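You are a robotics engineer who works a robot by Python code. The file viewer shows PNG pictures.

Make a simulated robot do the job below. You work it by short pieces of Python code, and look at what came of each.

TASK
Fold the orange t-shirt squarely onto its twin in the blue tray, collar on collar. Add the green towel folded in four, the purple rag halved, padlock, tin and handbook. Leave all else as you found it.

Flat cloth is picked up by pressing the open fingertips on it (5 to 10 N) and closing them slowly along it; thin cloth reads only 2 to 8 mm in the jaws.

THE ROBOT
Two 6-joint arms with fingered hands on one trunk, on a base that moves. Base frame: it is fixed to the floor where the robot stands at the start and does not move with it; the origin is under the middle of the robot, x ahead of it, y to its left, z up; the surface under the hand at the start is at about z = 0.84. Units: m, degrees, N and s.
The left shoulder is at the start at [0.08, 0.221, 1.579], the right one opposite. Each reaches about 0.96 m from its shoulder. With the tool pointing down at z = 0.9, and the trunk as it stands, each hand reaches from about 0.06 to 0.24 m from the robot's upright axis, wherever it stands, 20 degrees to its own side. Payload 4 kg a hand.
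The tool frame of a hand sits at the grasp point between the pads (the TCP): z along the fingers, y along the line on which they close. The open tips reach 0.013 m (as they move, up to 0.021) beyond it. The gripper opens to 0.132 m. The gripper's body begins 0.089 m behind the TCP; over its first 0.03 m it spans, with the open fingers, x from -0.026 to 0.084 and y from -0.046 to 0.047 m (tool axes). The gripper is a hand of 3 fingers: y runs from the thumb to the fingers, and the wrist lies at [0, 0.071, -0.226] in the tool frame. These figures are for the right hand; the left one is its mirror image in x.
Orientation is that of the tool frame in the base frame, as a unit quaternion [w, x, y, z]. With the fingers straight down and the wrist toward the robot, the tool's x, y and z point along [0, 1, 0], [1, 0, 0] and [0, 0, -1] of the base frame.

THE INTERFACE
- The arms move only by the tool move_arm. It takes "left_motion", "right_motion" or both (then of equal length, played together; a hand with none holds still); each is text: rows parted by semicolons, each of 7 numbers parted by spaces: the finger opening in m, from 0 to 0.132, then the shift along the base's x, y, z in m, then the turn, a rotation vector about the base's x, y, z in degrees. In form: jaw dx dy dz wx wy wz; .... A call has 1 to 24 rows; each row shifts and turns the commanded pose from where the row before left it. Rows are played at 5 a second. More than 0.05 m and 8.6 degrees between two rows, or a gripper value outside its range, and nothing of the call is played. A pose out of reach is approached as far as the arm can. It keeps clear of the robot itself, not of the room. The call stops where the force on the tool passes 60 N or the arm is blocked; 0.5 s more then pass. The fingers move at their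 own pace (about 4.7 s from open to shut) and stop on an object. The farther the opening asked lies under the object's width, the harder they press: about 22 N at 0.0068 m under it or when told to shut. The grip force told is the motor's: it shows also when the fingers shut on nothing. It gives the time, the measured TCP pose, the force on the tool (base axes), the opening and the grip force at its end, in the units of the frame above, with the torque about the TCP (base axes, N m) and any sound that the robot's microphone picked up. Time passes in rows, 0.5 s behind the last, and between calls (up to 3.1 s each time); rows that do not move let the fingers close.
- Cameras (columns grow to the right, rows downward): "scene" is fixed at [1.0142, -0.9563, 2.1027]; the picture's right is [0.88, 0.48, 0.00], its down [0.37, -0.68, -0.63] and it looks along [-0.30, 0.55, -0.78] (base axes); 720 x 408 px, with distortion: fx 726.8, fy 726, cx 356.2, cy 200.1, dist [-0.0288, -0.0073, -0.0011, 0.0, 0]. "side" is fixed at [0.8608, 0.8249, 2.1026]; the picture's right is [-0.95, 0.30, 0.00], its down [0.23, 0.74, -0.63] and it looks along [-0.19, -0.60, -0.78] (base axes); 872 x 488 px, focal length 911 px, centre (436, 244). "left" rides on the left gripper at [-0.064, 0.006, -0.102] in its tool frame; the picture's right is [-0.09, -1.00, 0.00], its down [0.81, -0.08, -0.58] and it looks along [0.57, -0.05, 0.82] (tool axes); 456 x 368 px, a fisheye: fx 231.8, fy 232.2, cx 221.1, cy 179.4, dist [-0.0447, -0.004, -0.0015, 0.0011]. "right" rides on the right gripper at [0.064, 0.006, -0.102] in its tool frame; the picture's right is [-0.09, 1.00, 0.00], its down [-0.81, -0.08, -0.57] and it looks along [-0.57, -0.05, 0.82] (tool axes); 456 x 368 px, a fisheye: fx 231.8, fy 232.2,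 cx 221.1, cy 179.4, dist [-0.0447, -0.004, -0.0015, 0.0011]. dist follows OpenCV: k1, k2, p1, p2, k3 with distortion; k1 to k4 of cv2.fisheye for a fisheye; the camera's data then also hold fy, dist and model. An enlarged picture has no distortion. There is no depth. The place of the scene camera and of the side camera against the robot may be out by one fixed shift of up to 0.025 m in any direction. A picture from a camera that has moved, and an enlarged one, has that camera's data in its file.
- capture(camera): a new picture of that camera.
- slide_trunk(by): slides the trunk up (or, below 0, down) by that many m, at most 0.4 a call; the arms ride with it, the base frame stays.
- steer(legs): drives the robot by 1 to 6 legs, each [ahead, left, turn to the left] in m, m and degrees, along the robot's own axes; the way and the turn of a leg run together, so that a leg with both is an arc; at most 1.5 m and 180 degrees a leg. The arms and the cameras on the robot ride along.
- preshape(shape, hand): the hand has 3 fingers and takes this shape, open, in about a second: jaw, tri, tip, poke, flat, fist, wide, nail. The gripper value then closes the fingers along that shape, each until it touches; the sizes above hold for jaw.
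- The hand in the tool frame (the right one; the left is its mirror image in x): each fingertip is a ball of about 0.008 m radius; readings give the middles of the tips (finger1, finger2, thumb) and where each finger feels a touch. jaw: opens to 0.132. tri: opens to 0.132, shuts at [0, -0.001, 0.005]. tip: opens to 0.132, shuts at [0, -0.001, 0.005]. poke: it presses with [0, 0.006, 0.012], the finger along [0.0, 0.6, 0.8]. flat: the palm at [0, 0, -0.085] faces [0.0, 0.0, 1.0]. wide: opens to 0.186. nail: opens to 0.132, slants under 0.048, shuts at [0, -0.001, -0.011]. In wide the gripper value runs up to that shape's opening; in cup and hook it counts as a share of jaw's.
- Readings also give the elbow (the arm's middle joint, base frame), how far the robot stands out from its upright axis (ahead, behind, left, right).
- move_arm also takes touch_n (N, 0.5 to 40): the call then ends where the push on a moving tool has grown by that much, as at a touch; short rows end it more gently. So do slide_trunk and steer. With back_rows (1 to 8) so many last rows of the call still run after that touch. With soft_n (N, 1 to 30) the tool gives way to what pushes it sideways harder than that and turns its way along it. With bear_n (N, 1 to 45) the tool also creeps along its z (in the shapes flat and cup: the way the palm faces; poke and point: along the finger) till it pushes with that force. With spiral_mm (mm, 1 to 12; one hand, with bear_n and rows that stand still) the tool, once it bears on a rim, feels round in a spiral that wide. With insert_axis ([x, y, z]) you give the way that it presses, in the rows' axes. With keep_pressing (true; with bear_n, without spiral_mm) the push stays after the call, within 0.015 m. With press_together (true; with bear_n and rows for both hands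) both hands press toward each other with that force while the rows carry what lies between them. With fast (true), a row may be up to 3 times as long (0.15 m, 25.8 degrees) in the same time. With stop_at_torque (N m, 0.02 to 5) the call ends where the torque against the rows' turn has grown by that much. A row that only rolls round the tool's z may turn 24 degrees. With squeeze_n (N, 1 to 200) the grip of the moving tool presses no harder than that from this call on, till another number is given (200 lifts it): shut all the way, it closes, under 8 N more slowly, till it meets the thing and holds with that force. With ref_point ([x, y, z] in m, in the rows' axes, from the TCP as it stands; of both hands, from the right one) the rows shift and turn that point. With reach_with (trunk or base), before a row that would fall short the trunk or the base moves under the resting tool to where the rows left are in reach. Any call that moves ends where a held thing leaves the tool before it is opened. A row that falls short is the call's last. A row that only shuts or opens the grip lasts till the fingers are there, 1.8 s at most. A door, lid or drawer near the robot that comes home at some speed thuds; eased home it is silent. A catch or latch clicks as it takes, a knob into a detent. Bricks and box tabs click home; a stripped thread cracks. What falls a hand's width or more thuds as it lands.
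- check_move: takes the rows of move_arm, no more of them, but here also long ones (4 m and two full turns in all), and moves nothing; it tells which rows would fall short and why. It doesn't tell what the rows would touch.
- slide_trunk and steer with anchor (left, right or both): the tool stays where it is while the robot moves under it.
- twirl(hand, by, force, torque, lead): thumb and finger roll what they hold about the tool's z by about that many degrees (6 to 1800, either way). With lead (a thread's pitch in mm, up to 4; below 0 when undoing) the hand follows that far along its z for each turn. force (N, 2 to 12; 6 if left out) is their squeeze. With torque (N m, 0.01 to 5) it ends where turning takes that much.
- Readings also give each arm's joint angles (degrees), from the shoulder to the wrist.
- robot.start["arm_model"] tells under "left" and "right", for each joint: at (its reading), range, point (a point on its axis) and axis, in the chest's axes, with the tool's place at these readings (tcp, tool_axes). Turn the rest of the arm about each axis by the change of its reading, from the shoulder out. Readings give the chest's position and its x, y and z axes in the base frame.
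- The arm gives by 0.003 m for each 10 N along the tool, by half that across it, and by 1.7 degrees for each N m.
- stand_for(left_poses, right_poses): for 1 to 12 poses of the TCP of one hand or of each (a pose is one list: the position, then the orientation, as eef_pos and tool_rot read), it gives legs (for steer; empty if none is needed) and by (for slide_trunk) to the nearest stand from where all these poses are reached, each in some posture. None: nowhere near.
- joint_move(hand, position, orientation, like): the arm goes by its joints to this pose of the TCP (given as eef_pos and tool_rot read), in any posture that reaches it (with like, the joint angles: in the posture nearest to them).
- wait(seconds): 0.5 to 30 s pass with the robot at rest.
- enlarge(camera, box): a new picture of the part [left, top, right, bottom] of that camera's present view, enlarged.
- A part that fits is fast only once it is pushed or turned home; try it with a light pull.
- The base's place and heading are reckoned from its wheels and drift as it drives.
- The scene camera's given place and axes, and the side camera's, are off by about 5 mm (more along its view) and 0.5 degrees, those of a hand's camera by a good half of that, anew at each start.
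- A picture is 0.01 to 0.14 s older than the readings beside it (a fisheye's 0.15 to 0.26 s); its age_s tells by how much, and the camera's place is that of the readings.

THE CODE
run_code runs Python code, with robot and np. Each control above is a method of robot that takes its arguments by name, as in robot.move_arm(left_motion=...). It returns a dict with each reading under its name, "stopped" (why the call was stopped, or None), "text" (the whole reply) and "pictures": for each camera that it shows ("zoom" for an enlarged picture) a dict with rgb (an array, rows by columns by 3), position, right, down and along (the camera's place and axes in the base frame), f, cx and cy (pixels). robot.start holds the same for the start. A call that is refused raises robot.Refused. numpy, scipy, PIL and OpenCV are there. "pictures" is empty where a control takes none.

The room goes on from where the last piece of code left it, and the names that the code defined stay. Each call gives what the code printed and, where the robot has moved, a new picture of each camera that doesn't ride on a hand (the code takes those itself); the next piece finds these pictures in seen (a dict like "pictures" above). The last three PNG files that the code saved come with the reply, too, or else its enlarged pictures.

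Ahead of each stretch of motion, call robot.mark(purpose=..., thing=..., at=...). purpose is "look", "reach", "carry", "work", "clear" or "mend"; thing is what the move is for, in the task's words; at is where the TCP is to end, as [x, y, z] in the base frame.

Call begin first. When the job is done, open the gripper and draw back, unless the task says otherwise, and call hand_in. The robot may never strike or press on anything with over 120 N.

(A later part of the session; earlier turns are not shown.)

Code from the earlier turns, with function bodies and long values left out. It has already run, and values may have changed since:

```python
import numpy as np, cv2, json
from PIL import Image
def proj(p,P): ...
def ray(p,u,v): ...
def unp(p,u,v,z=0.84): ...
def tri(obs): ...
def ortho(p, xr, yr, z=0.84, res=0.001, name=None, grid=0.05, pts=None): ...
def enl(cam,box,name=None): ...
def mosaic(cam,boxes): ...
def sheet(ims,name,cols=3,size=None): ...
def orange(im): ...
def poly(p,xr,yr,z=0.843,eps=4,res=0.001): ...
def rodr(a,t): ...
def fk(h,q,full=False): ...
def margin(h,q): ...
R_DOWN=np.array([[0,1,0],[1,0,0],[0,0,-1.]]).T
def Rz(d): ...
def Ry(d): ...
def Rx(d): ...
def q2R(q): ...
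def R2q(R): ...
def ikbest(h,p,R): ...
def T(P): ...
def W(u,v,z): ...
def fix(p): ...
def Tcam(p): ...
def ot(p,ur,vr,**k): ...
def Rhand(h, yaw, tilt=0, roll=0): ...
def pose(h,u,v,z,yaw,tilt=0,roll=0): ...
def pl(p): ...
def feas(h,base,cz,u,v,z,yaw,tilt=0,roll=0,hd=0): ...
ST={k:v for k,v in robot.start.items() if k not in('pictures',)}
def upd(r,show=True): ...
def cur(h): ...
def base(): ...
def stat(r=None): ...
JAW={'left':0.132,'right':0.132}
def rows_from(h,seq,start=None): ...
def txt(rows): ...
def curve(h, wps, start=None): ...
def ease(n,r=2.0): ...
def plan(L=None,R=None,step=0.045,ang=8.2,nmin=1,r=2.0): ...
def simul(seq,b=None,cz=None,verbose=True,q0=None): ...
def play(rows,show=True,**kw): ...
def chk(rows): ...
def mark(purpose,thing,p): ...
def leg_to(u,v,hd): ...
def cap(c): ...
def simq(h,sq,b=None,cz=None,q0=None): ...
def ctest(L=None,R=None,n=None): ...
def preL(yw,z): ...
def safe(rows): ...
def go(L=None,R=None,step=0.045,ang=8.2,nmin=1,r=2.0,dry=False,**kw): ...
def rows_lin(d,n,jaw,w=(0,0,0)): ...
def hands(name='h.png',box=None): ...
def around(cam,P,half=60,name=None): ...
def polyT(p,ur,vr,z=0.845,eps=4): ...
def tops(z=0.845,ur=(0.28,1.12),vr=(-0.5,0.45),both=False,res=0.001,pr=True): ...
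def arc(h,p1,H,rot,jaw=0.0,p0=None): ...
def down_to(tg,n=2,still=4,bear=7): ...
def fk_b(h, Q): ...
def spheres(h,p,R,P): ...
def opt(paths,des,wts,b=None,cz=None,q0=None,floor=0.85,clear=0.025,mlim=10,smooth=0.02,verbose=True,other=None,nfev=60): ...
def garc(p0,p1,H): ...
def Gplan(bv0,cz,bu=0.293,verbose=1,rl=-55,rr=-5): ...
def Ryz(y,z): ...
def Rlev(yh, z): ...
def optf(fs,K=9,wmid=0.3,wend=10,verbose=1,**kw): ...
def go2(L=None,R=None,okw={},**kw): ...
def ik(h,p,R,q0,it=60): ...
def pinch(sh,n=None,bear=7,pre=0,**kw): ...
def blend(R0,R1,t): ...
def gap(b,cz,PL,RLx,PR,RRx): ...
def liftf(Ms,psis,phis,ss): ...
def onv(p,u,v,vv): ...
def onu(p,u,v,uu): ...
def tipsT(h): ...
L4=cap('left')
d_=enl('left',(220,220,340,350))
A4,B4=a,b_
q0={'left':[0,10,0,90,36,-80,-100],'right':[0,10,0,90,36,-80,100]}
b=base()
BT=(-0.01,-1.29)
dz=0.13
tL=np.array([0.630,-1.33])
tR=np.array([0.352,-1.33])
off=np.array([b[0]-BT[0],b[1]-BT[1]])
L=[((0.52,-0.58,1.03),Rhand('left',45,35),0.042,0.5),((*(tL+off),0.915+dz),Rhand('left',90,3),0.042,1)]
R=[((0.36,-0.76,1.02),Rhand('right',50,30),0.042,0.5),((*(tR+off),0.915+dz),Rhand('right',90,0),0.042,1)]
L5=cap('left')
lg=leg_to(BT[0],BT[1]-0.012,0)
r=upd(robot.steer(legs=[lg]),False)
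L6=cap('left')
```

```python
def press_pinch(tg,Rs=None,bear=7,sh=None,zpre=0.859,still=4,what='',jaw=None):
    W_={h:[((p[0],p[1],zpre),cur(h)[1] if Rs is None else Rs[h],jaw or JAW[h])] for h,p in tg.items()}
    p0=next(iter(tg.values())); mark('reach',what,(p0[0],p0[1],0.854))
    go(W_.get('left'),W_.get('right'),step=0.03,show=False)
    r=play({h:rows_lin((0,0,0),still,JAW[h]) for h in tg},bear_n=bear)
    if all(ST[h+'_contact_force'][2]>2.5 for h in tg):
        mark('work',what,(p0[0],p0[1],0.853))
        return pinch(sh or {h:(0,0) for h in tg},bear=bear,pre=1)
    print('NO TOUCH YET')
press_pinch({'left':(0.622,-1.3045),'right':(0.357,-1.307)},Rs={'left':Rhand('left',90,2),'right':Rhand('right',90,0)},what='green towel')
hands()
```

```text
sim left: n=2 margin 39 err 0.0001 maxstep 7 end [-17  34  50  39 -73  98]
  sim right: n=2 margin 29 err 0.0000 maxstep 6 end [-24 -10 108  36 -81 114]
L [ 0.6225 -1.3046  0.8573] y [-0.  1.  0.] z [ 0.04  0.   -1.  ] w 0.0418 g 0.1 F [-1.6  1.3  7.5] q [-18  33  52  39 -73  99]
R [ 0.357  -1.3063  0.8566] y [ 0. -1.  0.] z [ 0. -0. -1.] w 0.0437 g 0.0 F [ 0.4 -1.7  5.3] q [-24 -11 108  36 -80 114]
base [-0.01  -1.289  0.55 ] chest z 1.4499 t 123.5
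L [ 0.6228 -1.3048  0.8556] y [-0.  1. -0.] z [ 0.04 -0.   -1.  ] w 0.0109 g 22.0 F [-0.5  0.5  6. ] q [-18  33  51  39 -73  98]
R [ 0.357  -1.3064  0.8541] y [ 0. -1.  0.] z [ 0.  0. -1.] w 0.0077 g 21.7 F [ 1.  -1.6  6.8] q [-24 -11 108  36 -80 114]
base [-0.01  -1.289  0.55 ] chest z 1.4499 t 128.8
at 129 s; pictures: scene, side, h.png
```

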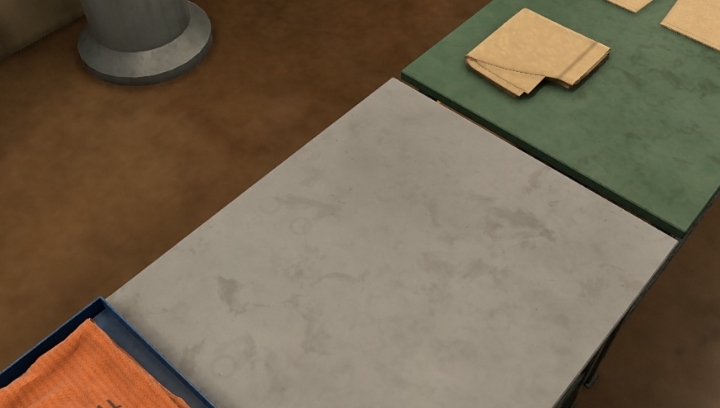

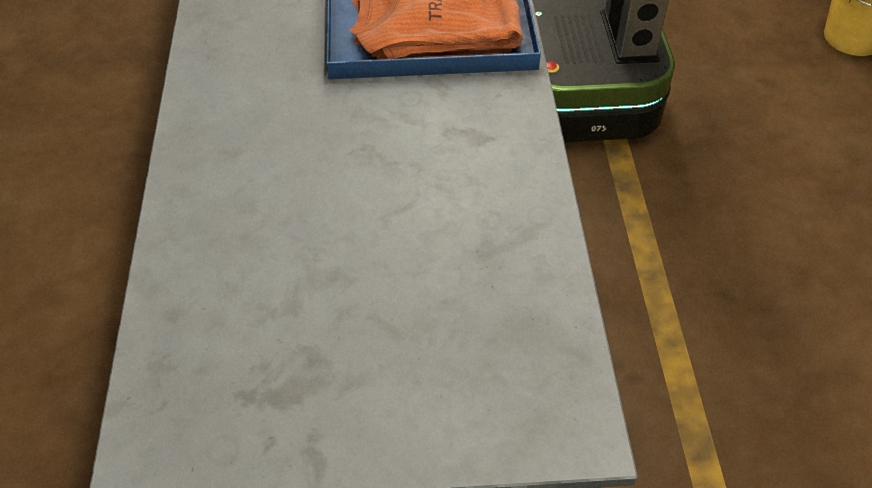

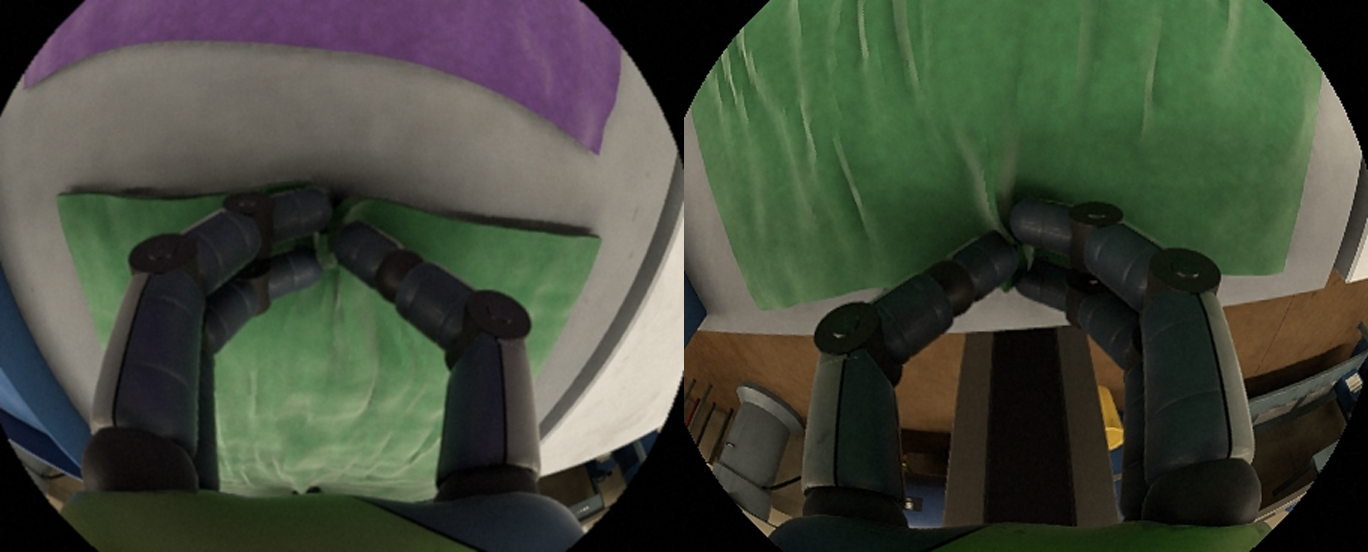

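```python
mark('work','green towel',(0.625,-1.37,1.0))
L=[((0.624,-1.32,0.94),Rhand('left',90,4),0,0.5),((0.627,-1.37,1.0),Rhand('left',90,6),0,1)]
R=[((0.358,-1.322,0.94),Rhand('right',90,4),0,0.5),((0.36,-1.372,1.0),Rhand('right',90,6),0,1)]
go2(L,R,okw=dict(mlim=6,wend=1.5),step=0.026)
hands()
```

```text
cost 0.0 {} gap 0.085
  sim left: n=9 margin 31 err 0.0001 maxstep 5 end [-24  35  70  34 -84 114]
  sim right: n=9 margin 13 err 0.0000 maxstep 5 end [ -13  -11  133   38 -102  117]
L [ 0.6265 -1.3694  0.9969] y [-0.  1. -0.] z [ 0.1 -0.  -1. ] w 0.0109 g 21.8 F [ 0.1 -0.5 -0.9] q [-24  34  72  34 -84 115]
R [ 0.3599 -1.3724  0.9971] y [ 0. -1. -0.] z [ 0.1   0.   -0.99] w 0.0071 g 21.9 F [ 1.2 -0.  -0.2] q [ -13  -12  134   38 -102  116]
base [-0.01  -1.289  0.55 ] chest z 1.4498 t 131.2
at 131 s; pictures: scene, side, h.png
```

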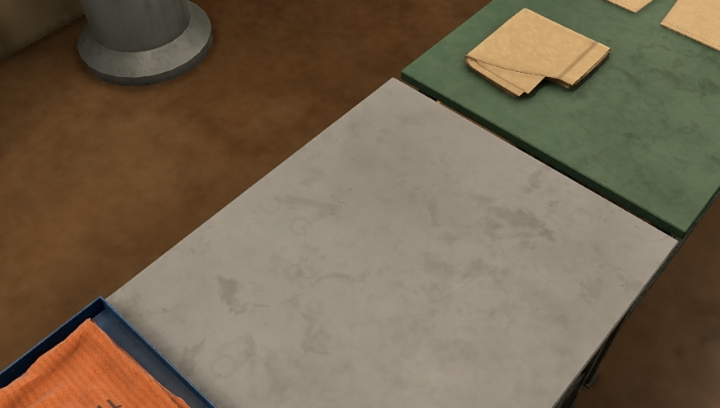

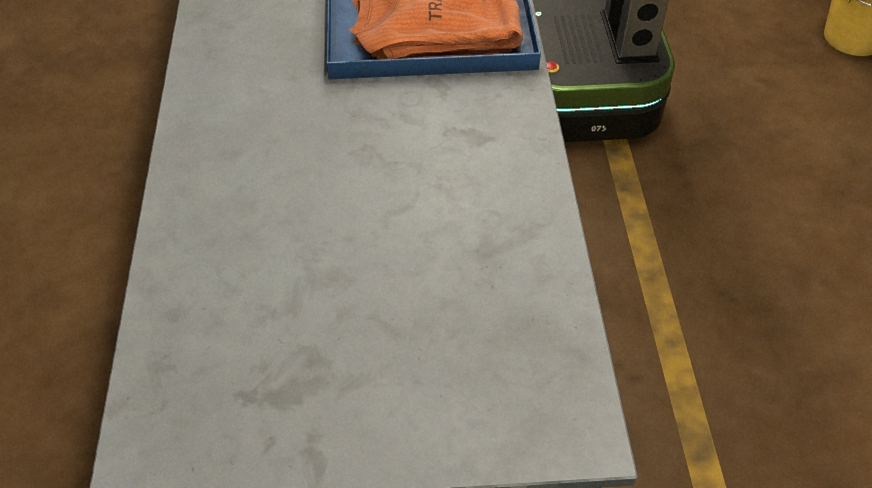

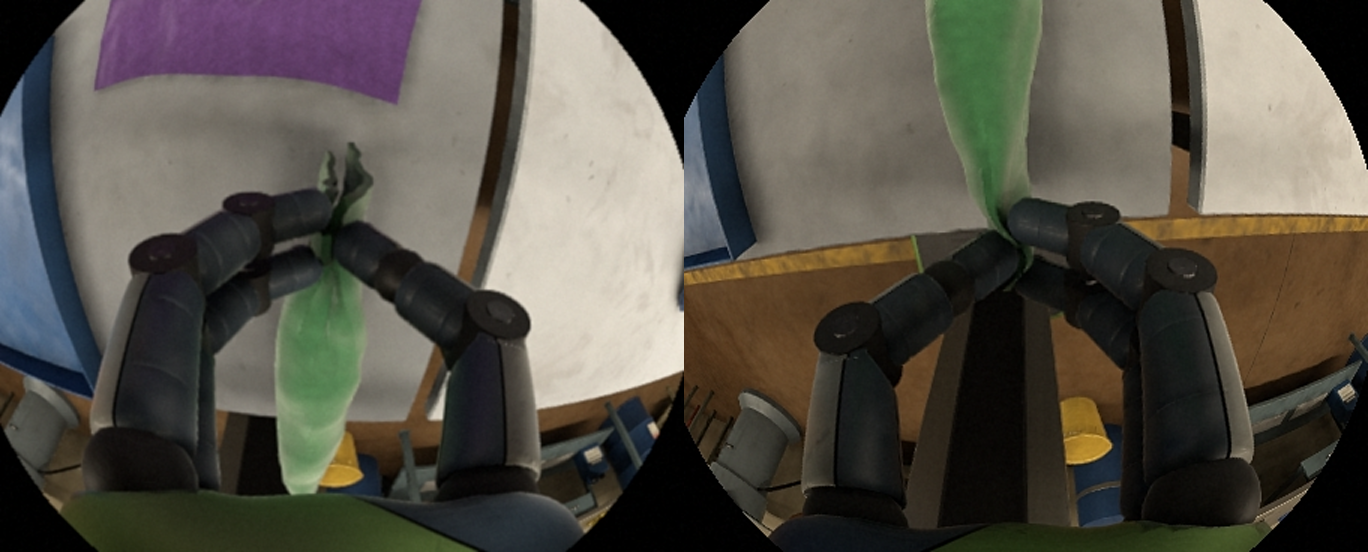

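```python
mark('work','green towel',(0.63,-1.21,0.868))
wp=[(-1.335,0.968,-4,0.25),(-1.27,0.908,-12,0.65),(-1.212,0.868,-20,1.0)]
L=[((0.629,v,z),Rhand('left',90,4,ro),0,s) for v,z,ro,s in wp]
R=[((0.360,v-0.002,z),Rhand('right',90,4,ro),0,s) for v,z,ro,s in wp]
go2(L,R,okw=dict(mlim=6,wend=1.5,floor=0.845),step=0.022)
L8=cap('left'); R8=cap('right')
ot(L8,(0.3,0.75),(-1.5,-1.05),z=0.845,res=0.0007,name='o1.png');
ot(R8,(0.25,0.55),(-1.5,-1.05),z=0.845,res=0.0007,name='o2.png');
hands()
```

```text
cost 0.01 {} gap 0.025
  sim left: n=13 margin 31 err 0.0000 maxstep 4 end [ -1  29  52  61 -83  80]
  sim right: n=13 margin 14 err 0.0000 maxstep 4 end [-47   4  96  12 -83 136]
L [ 0.629  -1.2106  0.8683] y [ 0.    0.94 -0.34] z [ 0.07 -0.34 -0.94] w 0.0109 g 22.1 F [-1.8 -0.5 -0.3] q [ -1  28  56  60 -83  81]
R [ 0.3594 -1.2134  0.8688] y [-0.   -0.94  0.33] z [ 0.08 -0.33 -0.94] w 0.0068 g 21.9 F [ 1.5 -0.7 -1. ] q [-48   3  98  11 -83 137]
base [-0.01  -1.289  0.55 ] chest z 1.4498 t 135.5
at 135 s; pictures: scene, side, o1.png, o2.png, h.png
```

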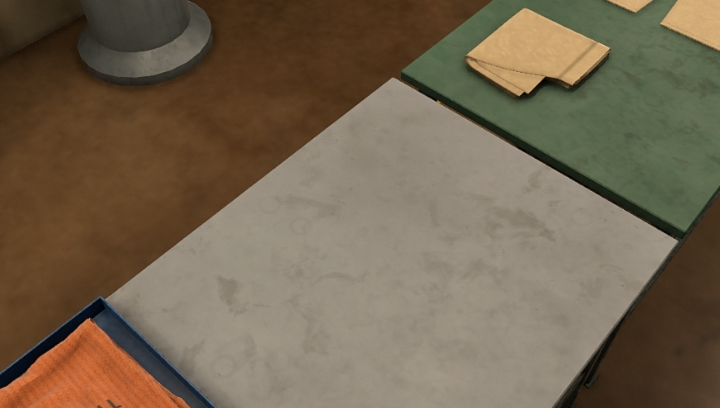

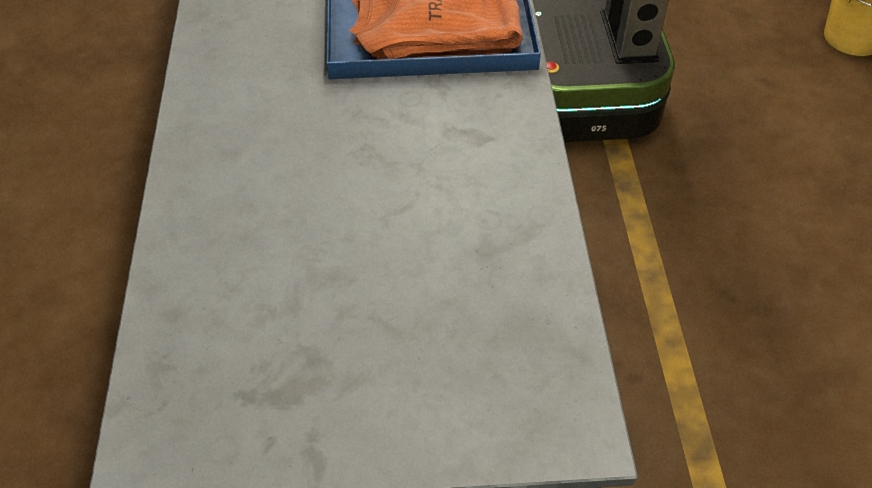

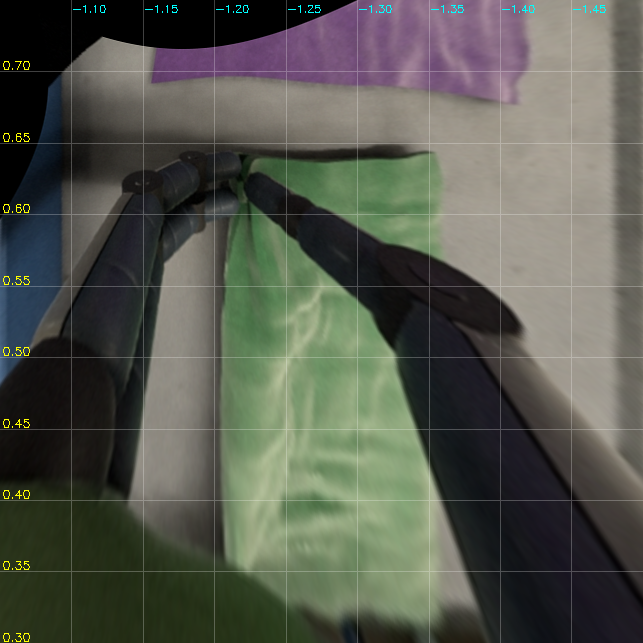

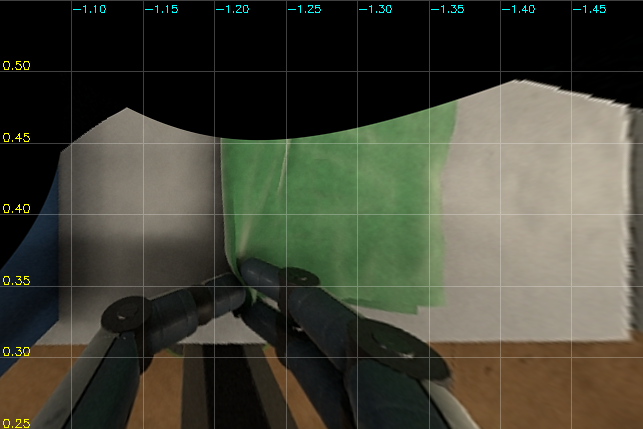

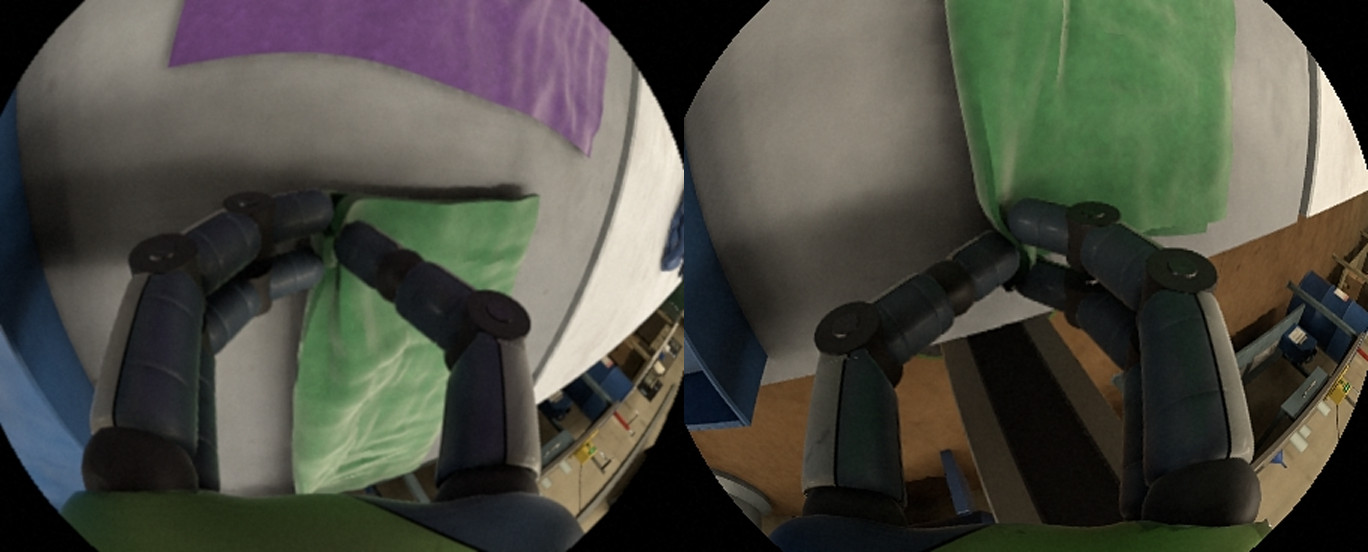

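```python
mark('clear','green towel',(0.62,-1.19,0.93))
js=np.linspace(0.008,0.038,7)[1:]
rr=np.vstack([rows_lin((0,0.024,0.002),6,js),rows_lin((0,0.004,0.055),3,0.04)])
if safe({'left':rr,'right':rr}):
    play({'left':rr,'right':rr})
    L8=cap('left'); R8=cap('right')
    ot(L8,(0.28,0.75),(-1.5,-1.05),z=0.846,res=0.0007,name='o1.png');
    ot(R8,(0.25,0.55),(-1.5,-1.05),z=0.846,res=0.0007,name='o2.png');
    hands()
for cz in (1.58,1.55,1.52):
  for ln in (12,16):
    print(cz,ln,gap(base(),cz,(0.488,-1.22,0.857),Rhand('left',0,0,-ln),(0.488,-1.342,0.857),Rhand('right',0,0,ln)))
```

```text
L [ 0.6288 -1.1835  0.9248] y [ 0.    0.94 -0.34] z [ 0.07 -0.34 -0.94] w 0.0391 g 0.2 F [ 0.3  0.2 -1. ] q [  2  26  68  60 -91  89]
R [ 0.3591 -1.185   0.9251] y [-0.   -0.94  0.33] z [ 0.08 -0.33 -0.94] w 0.0387 g 0.1 F [ 0.2 -0.6 -0.7] q [-50   8 102  10 -91 141]
base [-0.01  -1.289  0.55 ] chest z 1.4498 t 138.5
1.58 12 (-0.015, (np.int64(10), np.int64(10)), {'left': (17, [-13, 32, 28, 17, -98, 4]), 'right': (17, [-13, 31, 29, 18, -98, 6])})
1.58 16 (0.001, (np.int64(10), np.int64(10)), {'left': (17, [-11, 32, 27, 19, -98, 0]), 'right': (17, [-12, 31, 28, 20, -98, 2])})
1.55 12 (-0.015, (np.int64(10), np.int64(10)), {'left': (7, [-13, 26, 44, 18, -108, 7]), 'right': (8, [-13, 26, 44, 19, -107, 9])})
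1.55 16 (0.001, (np.int64(10), np.int64(10)), {'left': (8, [-11, 26, 44, 20, -107, 4]), 'right': (8, [-12, 25, 44, 21, -107, 6])})
1.52 12 (-0.015, (np.int64(10), np.int64(10)), {'left': (0, [-13, 23, 54, 19, -114, 10]), 'right': (1, [-13, 23, 54, 20, -114, 11])})
1.52 16 (0.001, (np.int64(10), np.int64(10)), {'left': (1, [-11, 23, 54, 21, -114, 7]), 'right': (1, [-12, 22, 54, 22, -114, 8])})
at 139 s; pictures: scene, side, o1.png, o2.png, h.png
```

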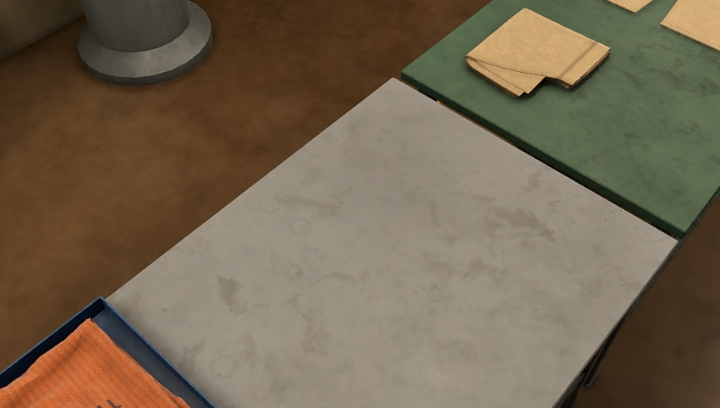

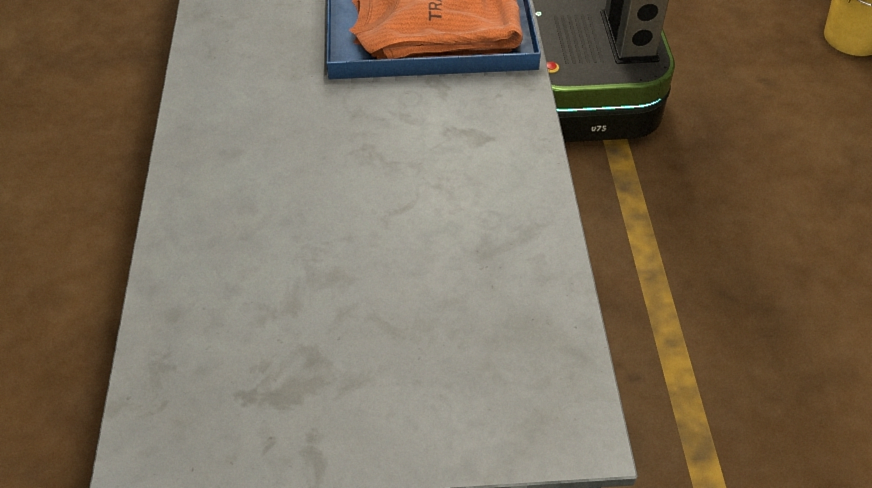

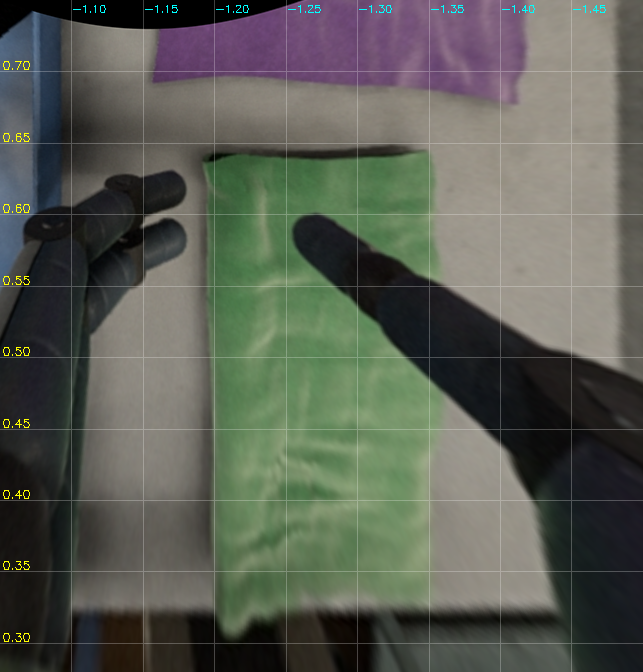

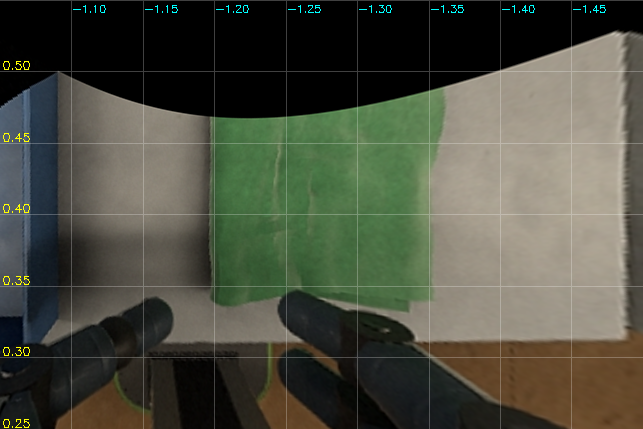

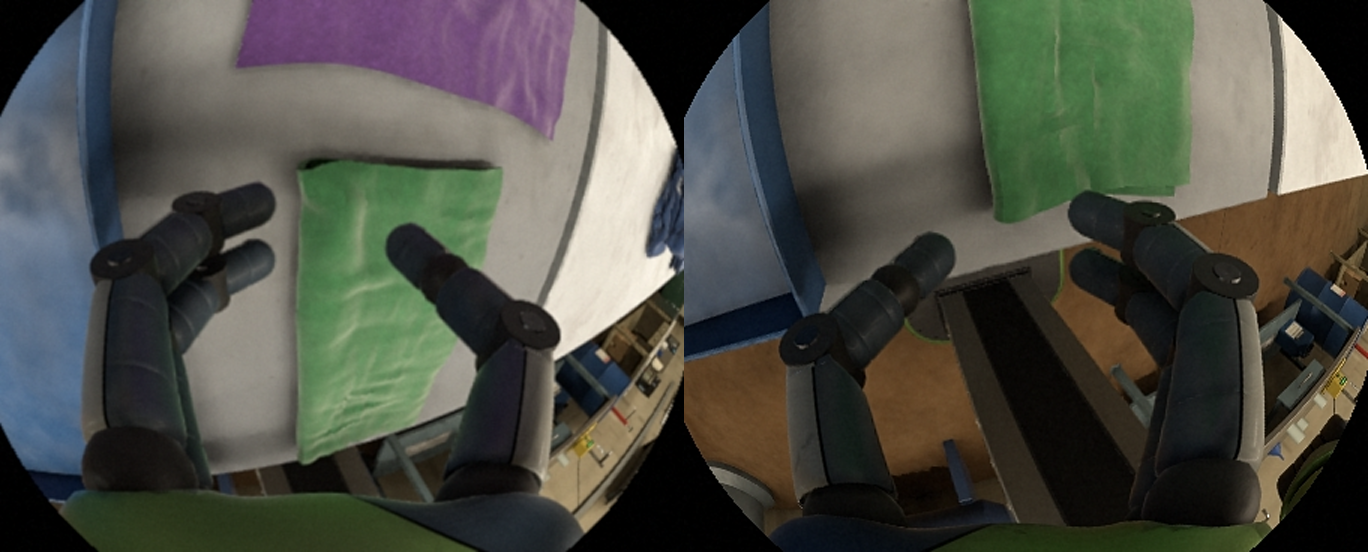

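```python
def Rpair(cy,ln,pitch=0):
    # common yaw cy, outward lean ln about the closing line, forward pitch
    return Rz(cy)@Ry(-pitch)@Rx(-ln)@R_DOWN, Rz(cy)@Ry(-pitch)@Rx(ln)@R_DOWN
zz=0.857-0.13
for cy in (0,-12,12,-20):
  for ln in (8,12,16,20):
    a,b_=Rpair(cy,ln)
    t=ctest(L=[((0.52,-1.15,zz+0.05),Rhand('left',50,20,-15),0.04),((0.49,-1.18,zz),a,0.04),((0.49,-1.216,zz),a,0.04)],R=[((0.44,-1.38,zz+0.05),Rhand('right',50,20,15),0.04),((0.49,-1.37,zz),b_,0.04),((0.49,-1.334,zz),b_,0.04)])
    g=gap(base(),1.58,(0.49,-1.216,0.857),a,(0.49,-1.334,0.857),b_)
    print(cy,ln,g and (g[0],g[2]['left'][0],g[2]['right'][0]),t[:120])
```

```text
0 8 (-0.035, 17, 19) every row is in reach
0 12 (-0.019, 17, 19) every row is in reach
0 16 (-0.003, 18, 19) every row is in reach
0 20 (0.014, 19, 20) every row is in reach
-12 8 (-0.018, 10, 18) every row is in reach
-12 12 (-0.01, 10, 18) every row is in reach
-12 16 None every row is in reach
-12 20 None left hand would fall short: row 3 (row 3: the arm is stretched; short by 0.013 m and 0.0 degrees; no clear posture reach
12 8 None every row is in reach
12 12 None every row is in reach
12 16 None every row is in reach
12 20 None every row is in reach
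-20 8 None every row is in reach
-20 12 None every row is in reach
-20 16 None left hand would fall short: row 3 (row 3: the arm is stretched; short by 0.024 m and 0.0 degrees; no clear posture reach
-20 20 None left hand would fall short: row 2, 3 (row 2: the arm is stretched; short by 0.004 m and 4.0 degrees; no clear posture re
at 139 s; pictures: scene, side
```

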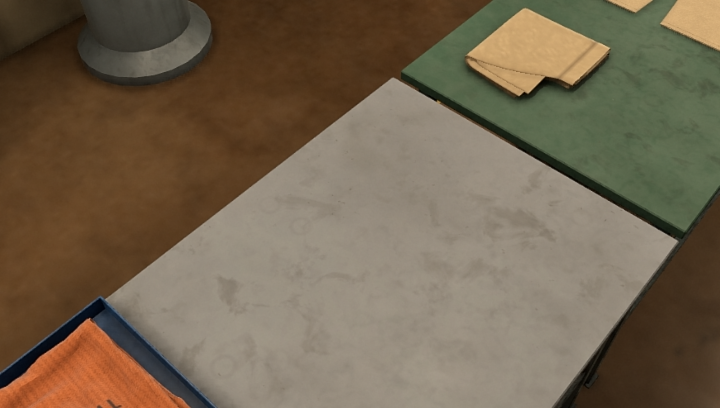

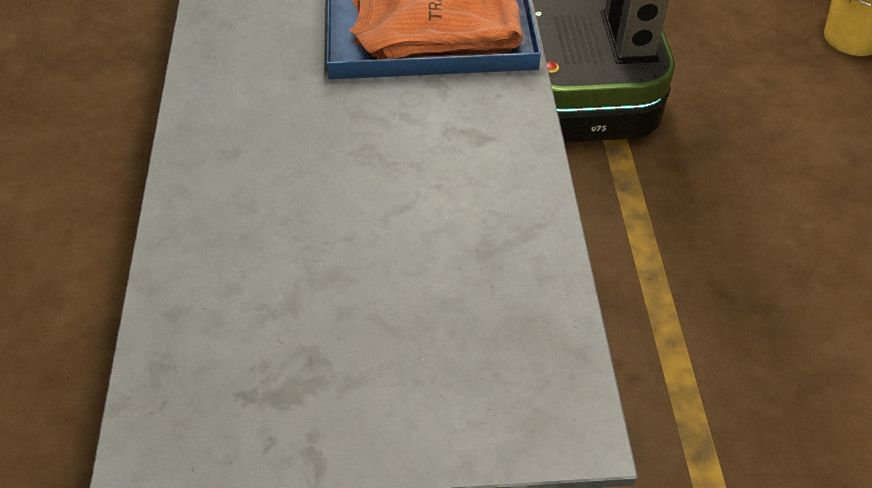

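```python
mark('reach','green towel',(0.49,-1.214,0.885))
upd(robot.slide_trunk(by=0.13),False)
RL,RR=Rpair(0,19,5)
L=[((0.56,-1.18,0.97),Rhand('left',45,22,-20),0.04,0.5),((0.49,-1.213,0.885),RL,0.04,1)]
R=[((0.42,-1.33,0.98),Rhand('right',45,22,12),0.04,0.5),((0.49,-1.333,0.885),RR,0.04,1)]
go2(L,R,okw=dict(mlim=6,clear=0.012))
L9=cap('left'); R9=cap('right')
a=ot(L9,(0.28,0.72),(-1.42,-1.1),z=0.847,res=0.0007,name='o1.png'); b_=ot(R9,(0.28,0.72),(-1.45,-1.13),z=0.847,res=0.0007,name='o2.png');
sheet([np.array(Image.open('o1.png')),np.array(Image.open('o2.png'))],'s.png',cols=2)
import os; os.remove('o1.png'); os.remove('o2.png')
hands()
```

```text
cost 0.15 {'leftvel': 0.06, 'rightvel': 0.06} gap 0.011
  sim left: n=15 margin 8 err 0.0000 maxstep 7 end [  -9   21   51   20 -106    0]
  sim right: n=15 margin 9 err 0.0001 maxstep 13 end [ -12   21   50   22 -104    4]
L [ 0.4907 -1.2136  0.8858] y [ 1.   -0.    0.09] z [ 0.08 -0.33 -0.94] w 0.0391 g 0.1 F [-0.6 -0.2 -0.2] q [ -10   20   54   20 -107    1]
R [ 0.4904 -1.3339  0.8862] y [1.   0.   0.09] z [ 0.08  0.32 -0.94] w 0.0387 g 0.1 F [-0.4  0.1  0.4] q [ -11   19   54   22 -106    4]
base [-0.01  -1.289  0.55 ] chest z 1.5805 t 144.7
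at 145 s; pictures: scene, side, s.png, h.png
```

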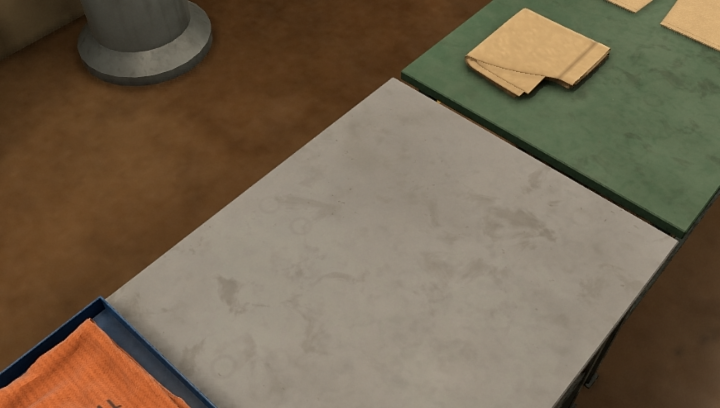

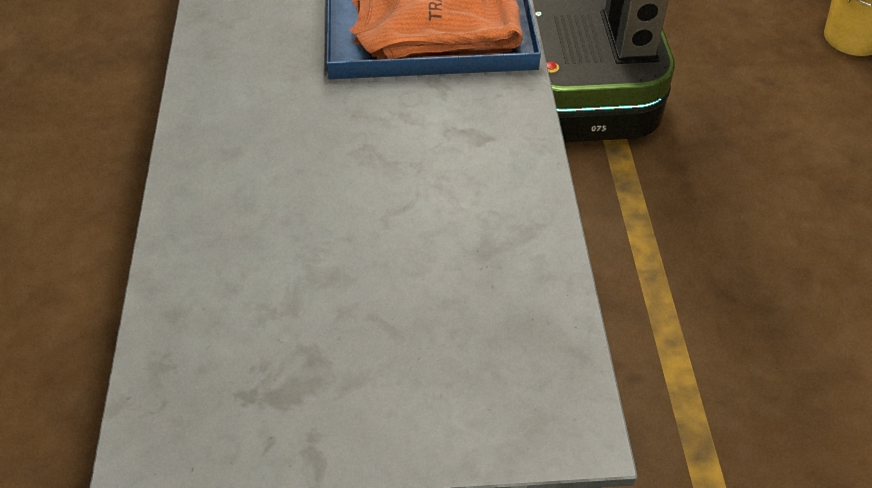

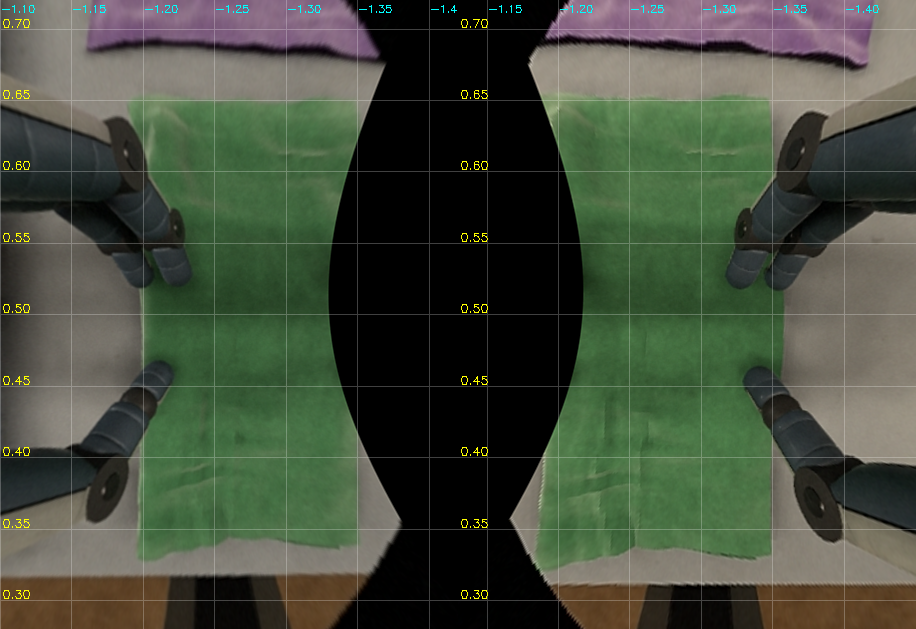

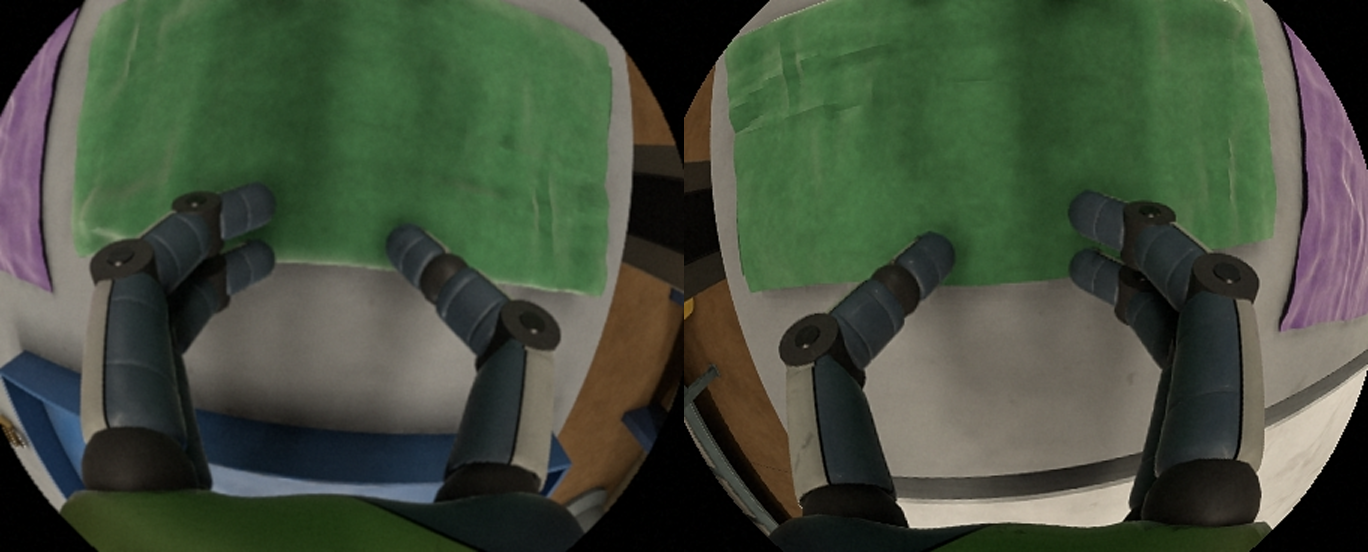

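```python
press_pinch({'left':(0.4895,-1.2155),'right':(0.4905,-1.334)},zpre=0.864,what='green towel',bear=8)
hands(box=(110,50,350,260))
```

```text
sim left: n=1 margin 15 err 0.0000 maxstep 11 end [  -9   24   43   20 -100   -1]
  sim right: n=1 margin 16 err 0.0000 maxstep 12 end [-12  24  42  22 -99   2]
L [ 0.4894 -1.216   0.8607] y [ 1.   -0.    0.08] z [ 0.08 -0.33 -0.94] w 0.04 g 0.1 F [-0.5  1.9  8.3] q [ -10   23   44   20 -101   -1]
R [ 0.4904 -1.3325  0.8601] y [1.   0.   0.08] z [ 0.07  0.32 -0.94] w 0.0387 g 0.0 F [-1.9 -0.9  6. ] q [ -12   23   44   22 -100    2]
base [-0.01  -1.289  0.55 ] chest z 1.5807 t 146.9
L [ 0.4908 -1.2174  0.8591] y [ 1.   -0.    0.09] z [ 0.09 -0.32 -0.94] w 0.0143 g 22.1 F [0.4 0.3 8.9] q [ -10   23   44   20 -100   -1]
R [ 0.4925 -1.3302  0.8566] y [ 1.   -0.    0.09] z [ 0.08  0.32 -0.94] w 0.013 g 21.8 F [-0.6  0.8  9.1] q [-12  23  42  22 -98   2]
base [-0.01  -1.289  0.55 ] chest z 1.5806 t 151.5
at 152 s; pictures: scene, side, h.png
```

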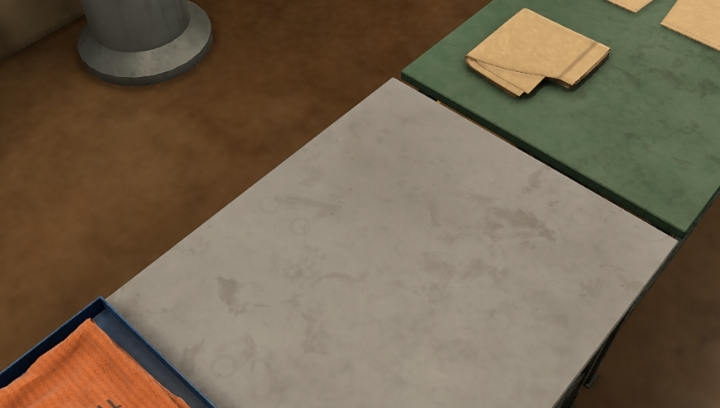

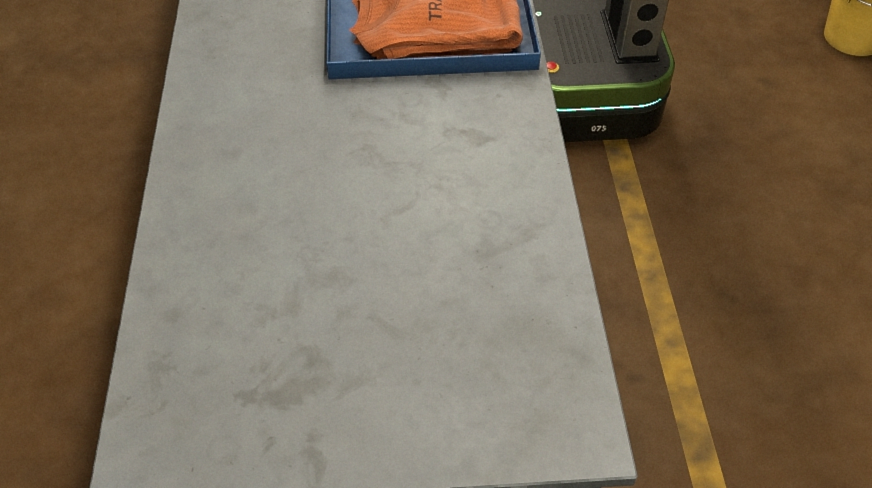

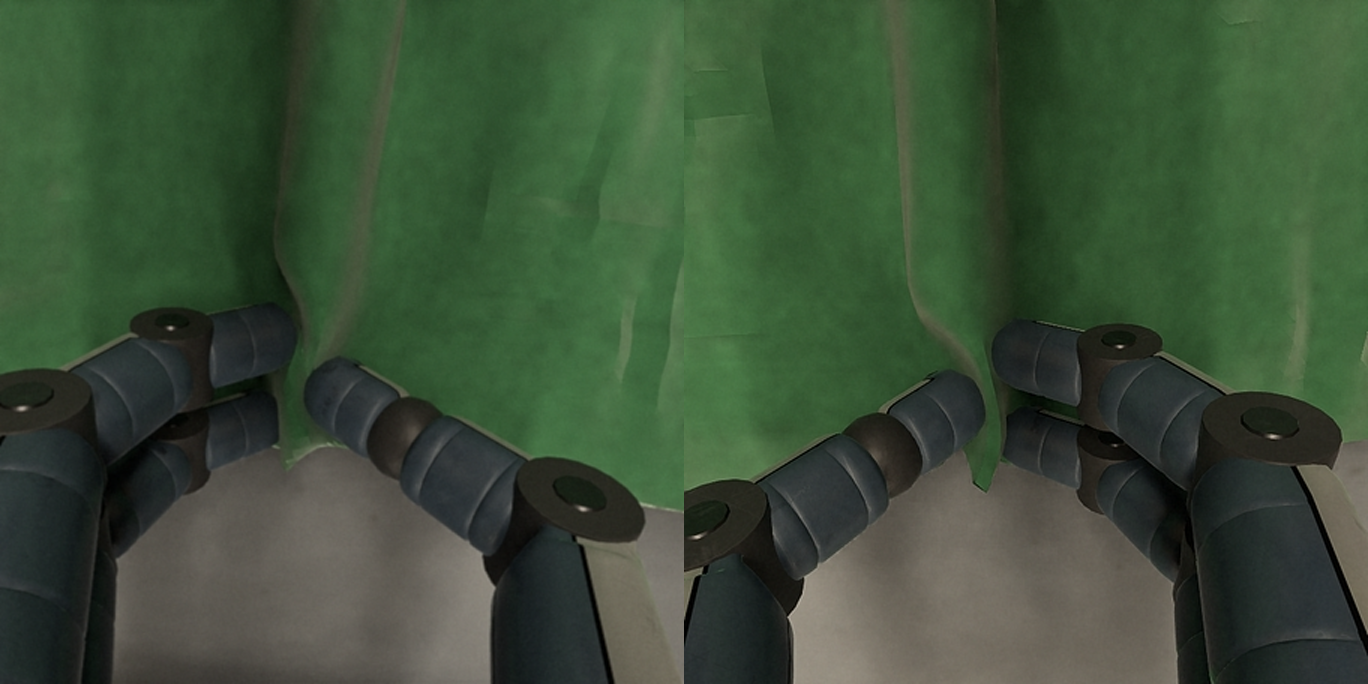

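```python
def pairwp(wp,hs,ln,cy=0):
    L=[];R=[]
    for u,v,z,pt,s in wp:
        a,b_=Rpair(cy,ln,pt); d=Rz(cy)@np.array([0,hs,0])
        L.append((np.array([u,v,z])+d,a,0.0,s)); R.append((np.array([u,v,z])-d,b_,0.0,s))
    return L,R
mark('carry','green towel',(0.40,-0.95,0.88))
L,R=pairwp([(0.495,-1.272,0.95,25,0.42),(0.52,-1.235,1.06,45,1.0)],0.0575,19)
go(L,R,step=0.028)
LA=cap('left'); RA=cap('right')
ZA=enl('left',(0,120,200,368))
ot(ZA,(0.55,1.15),(-1.4,-0.75),z=0.845,res=0.0008,name='o1.png');
Image.fromarray(cv2.resize(ZA['rgb'],None,fx=2,fy=2,interpolation=cv2.INTER_CUBIC)).save('z1.png')
hands()
```

```text
sim left: n=11 margin 11 err 0.0001 maxstep 12 end [  -6   -3  109   14 -101   -4]
  sim right: n=11 margin 13 err 0.0001 maxstep 13 end [-22   0 105  12 -97  12]
L [ 0.5194 -1.1774  1.0576] y [0.71 0.   0.7 ] z [ 0.67 -0.33 -0.67] w 0.013 g 22.2 F [-0.  -2.9 -2.4] q [  -7   -4  110   14 -100   -3]
R [ 0.519  -1.2922  1.057 ] y [ 0.71 -0.    0.7 ] z [ 0.67  0.32 -0.67] w 0.0121 g 21.2 F [-0.7  2.2 -1.8] q [-22  -1 106  12 -97  12]
base [-0.01  -1.289  0.55 ] chest z 1.5805 t 154.2
at 155 s; pictures: scene, side, o1.png, z1.png, h.png
```

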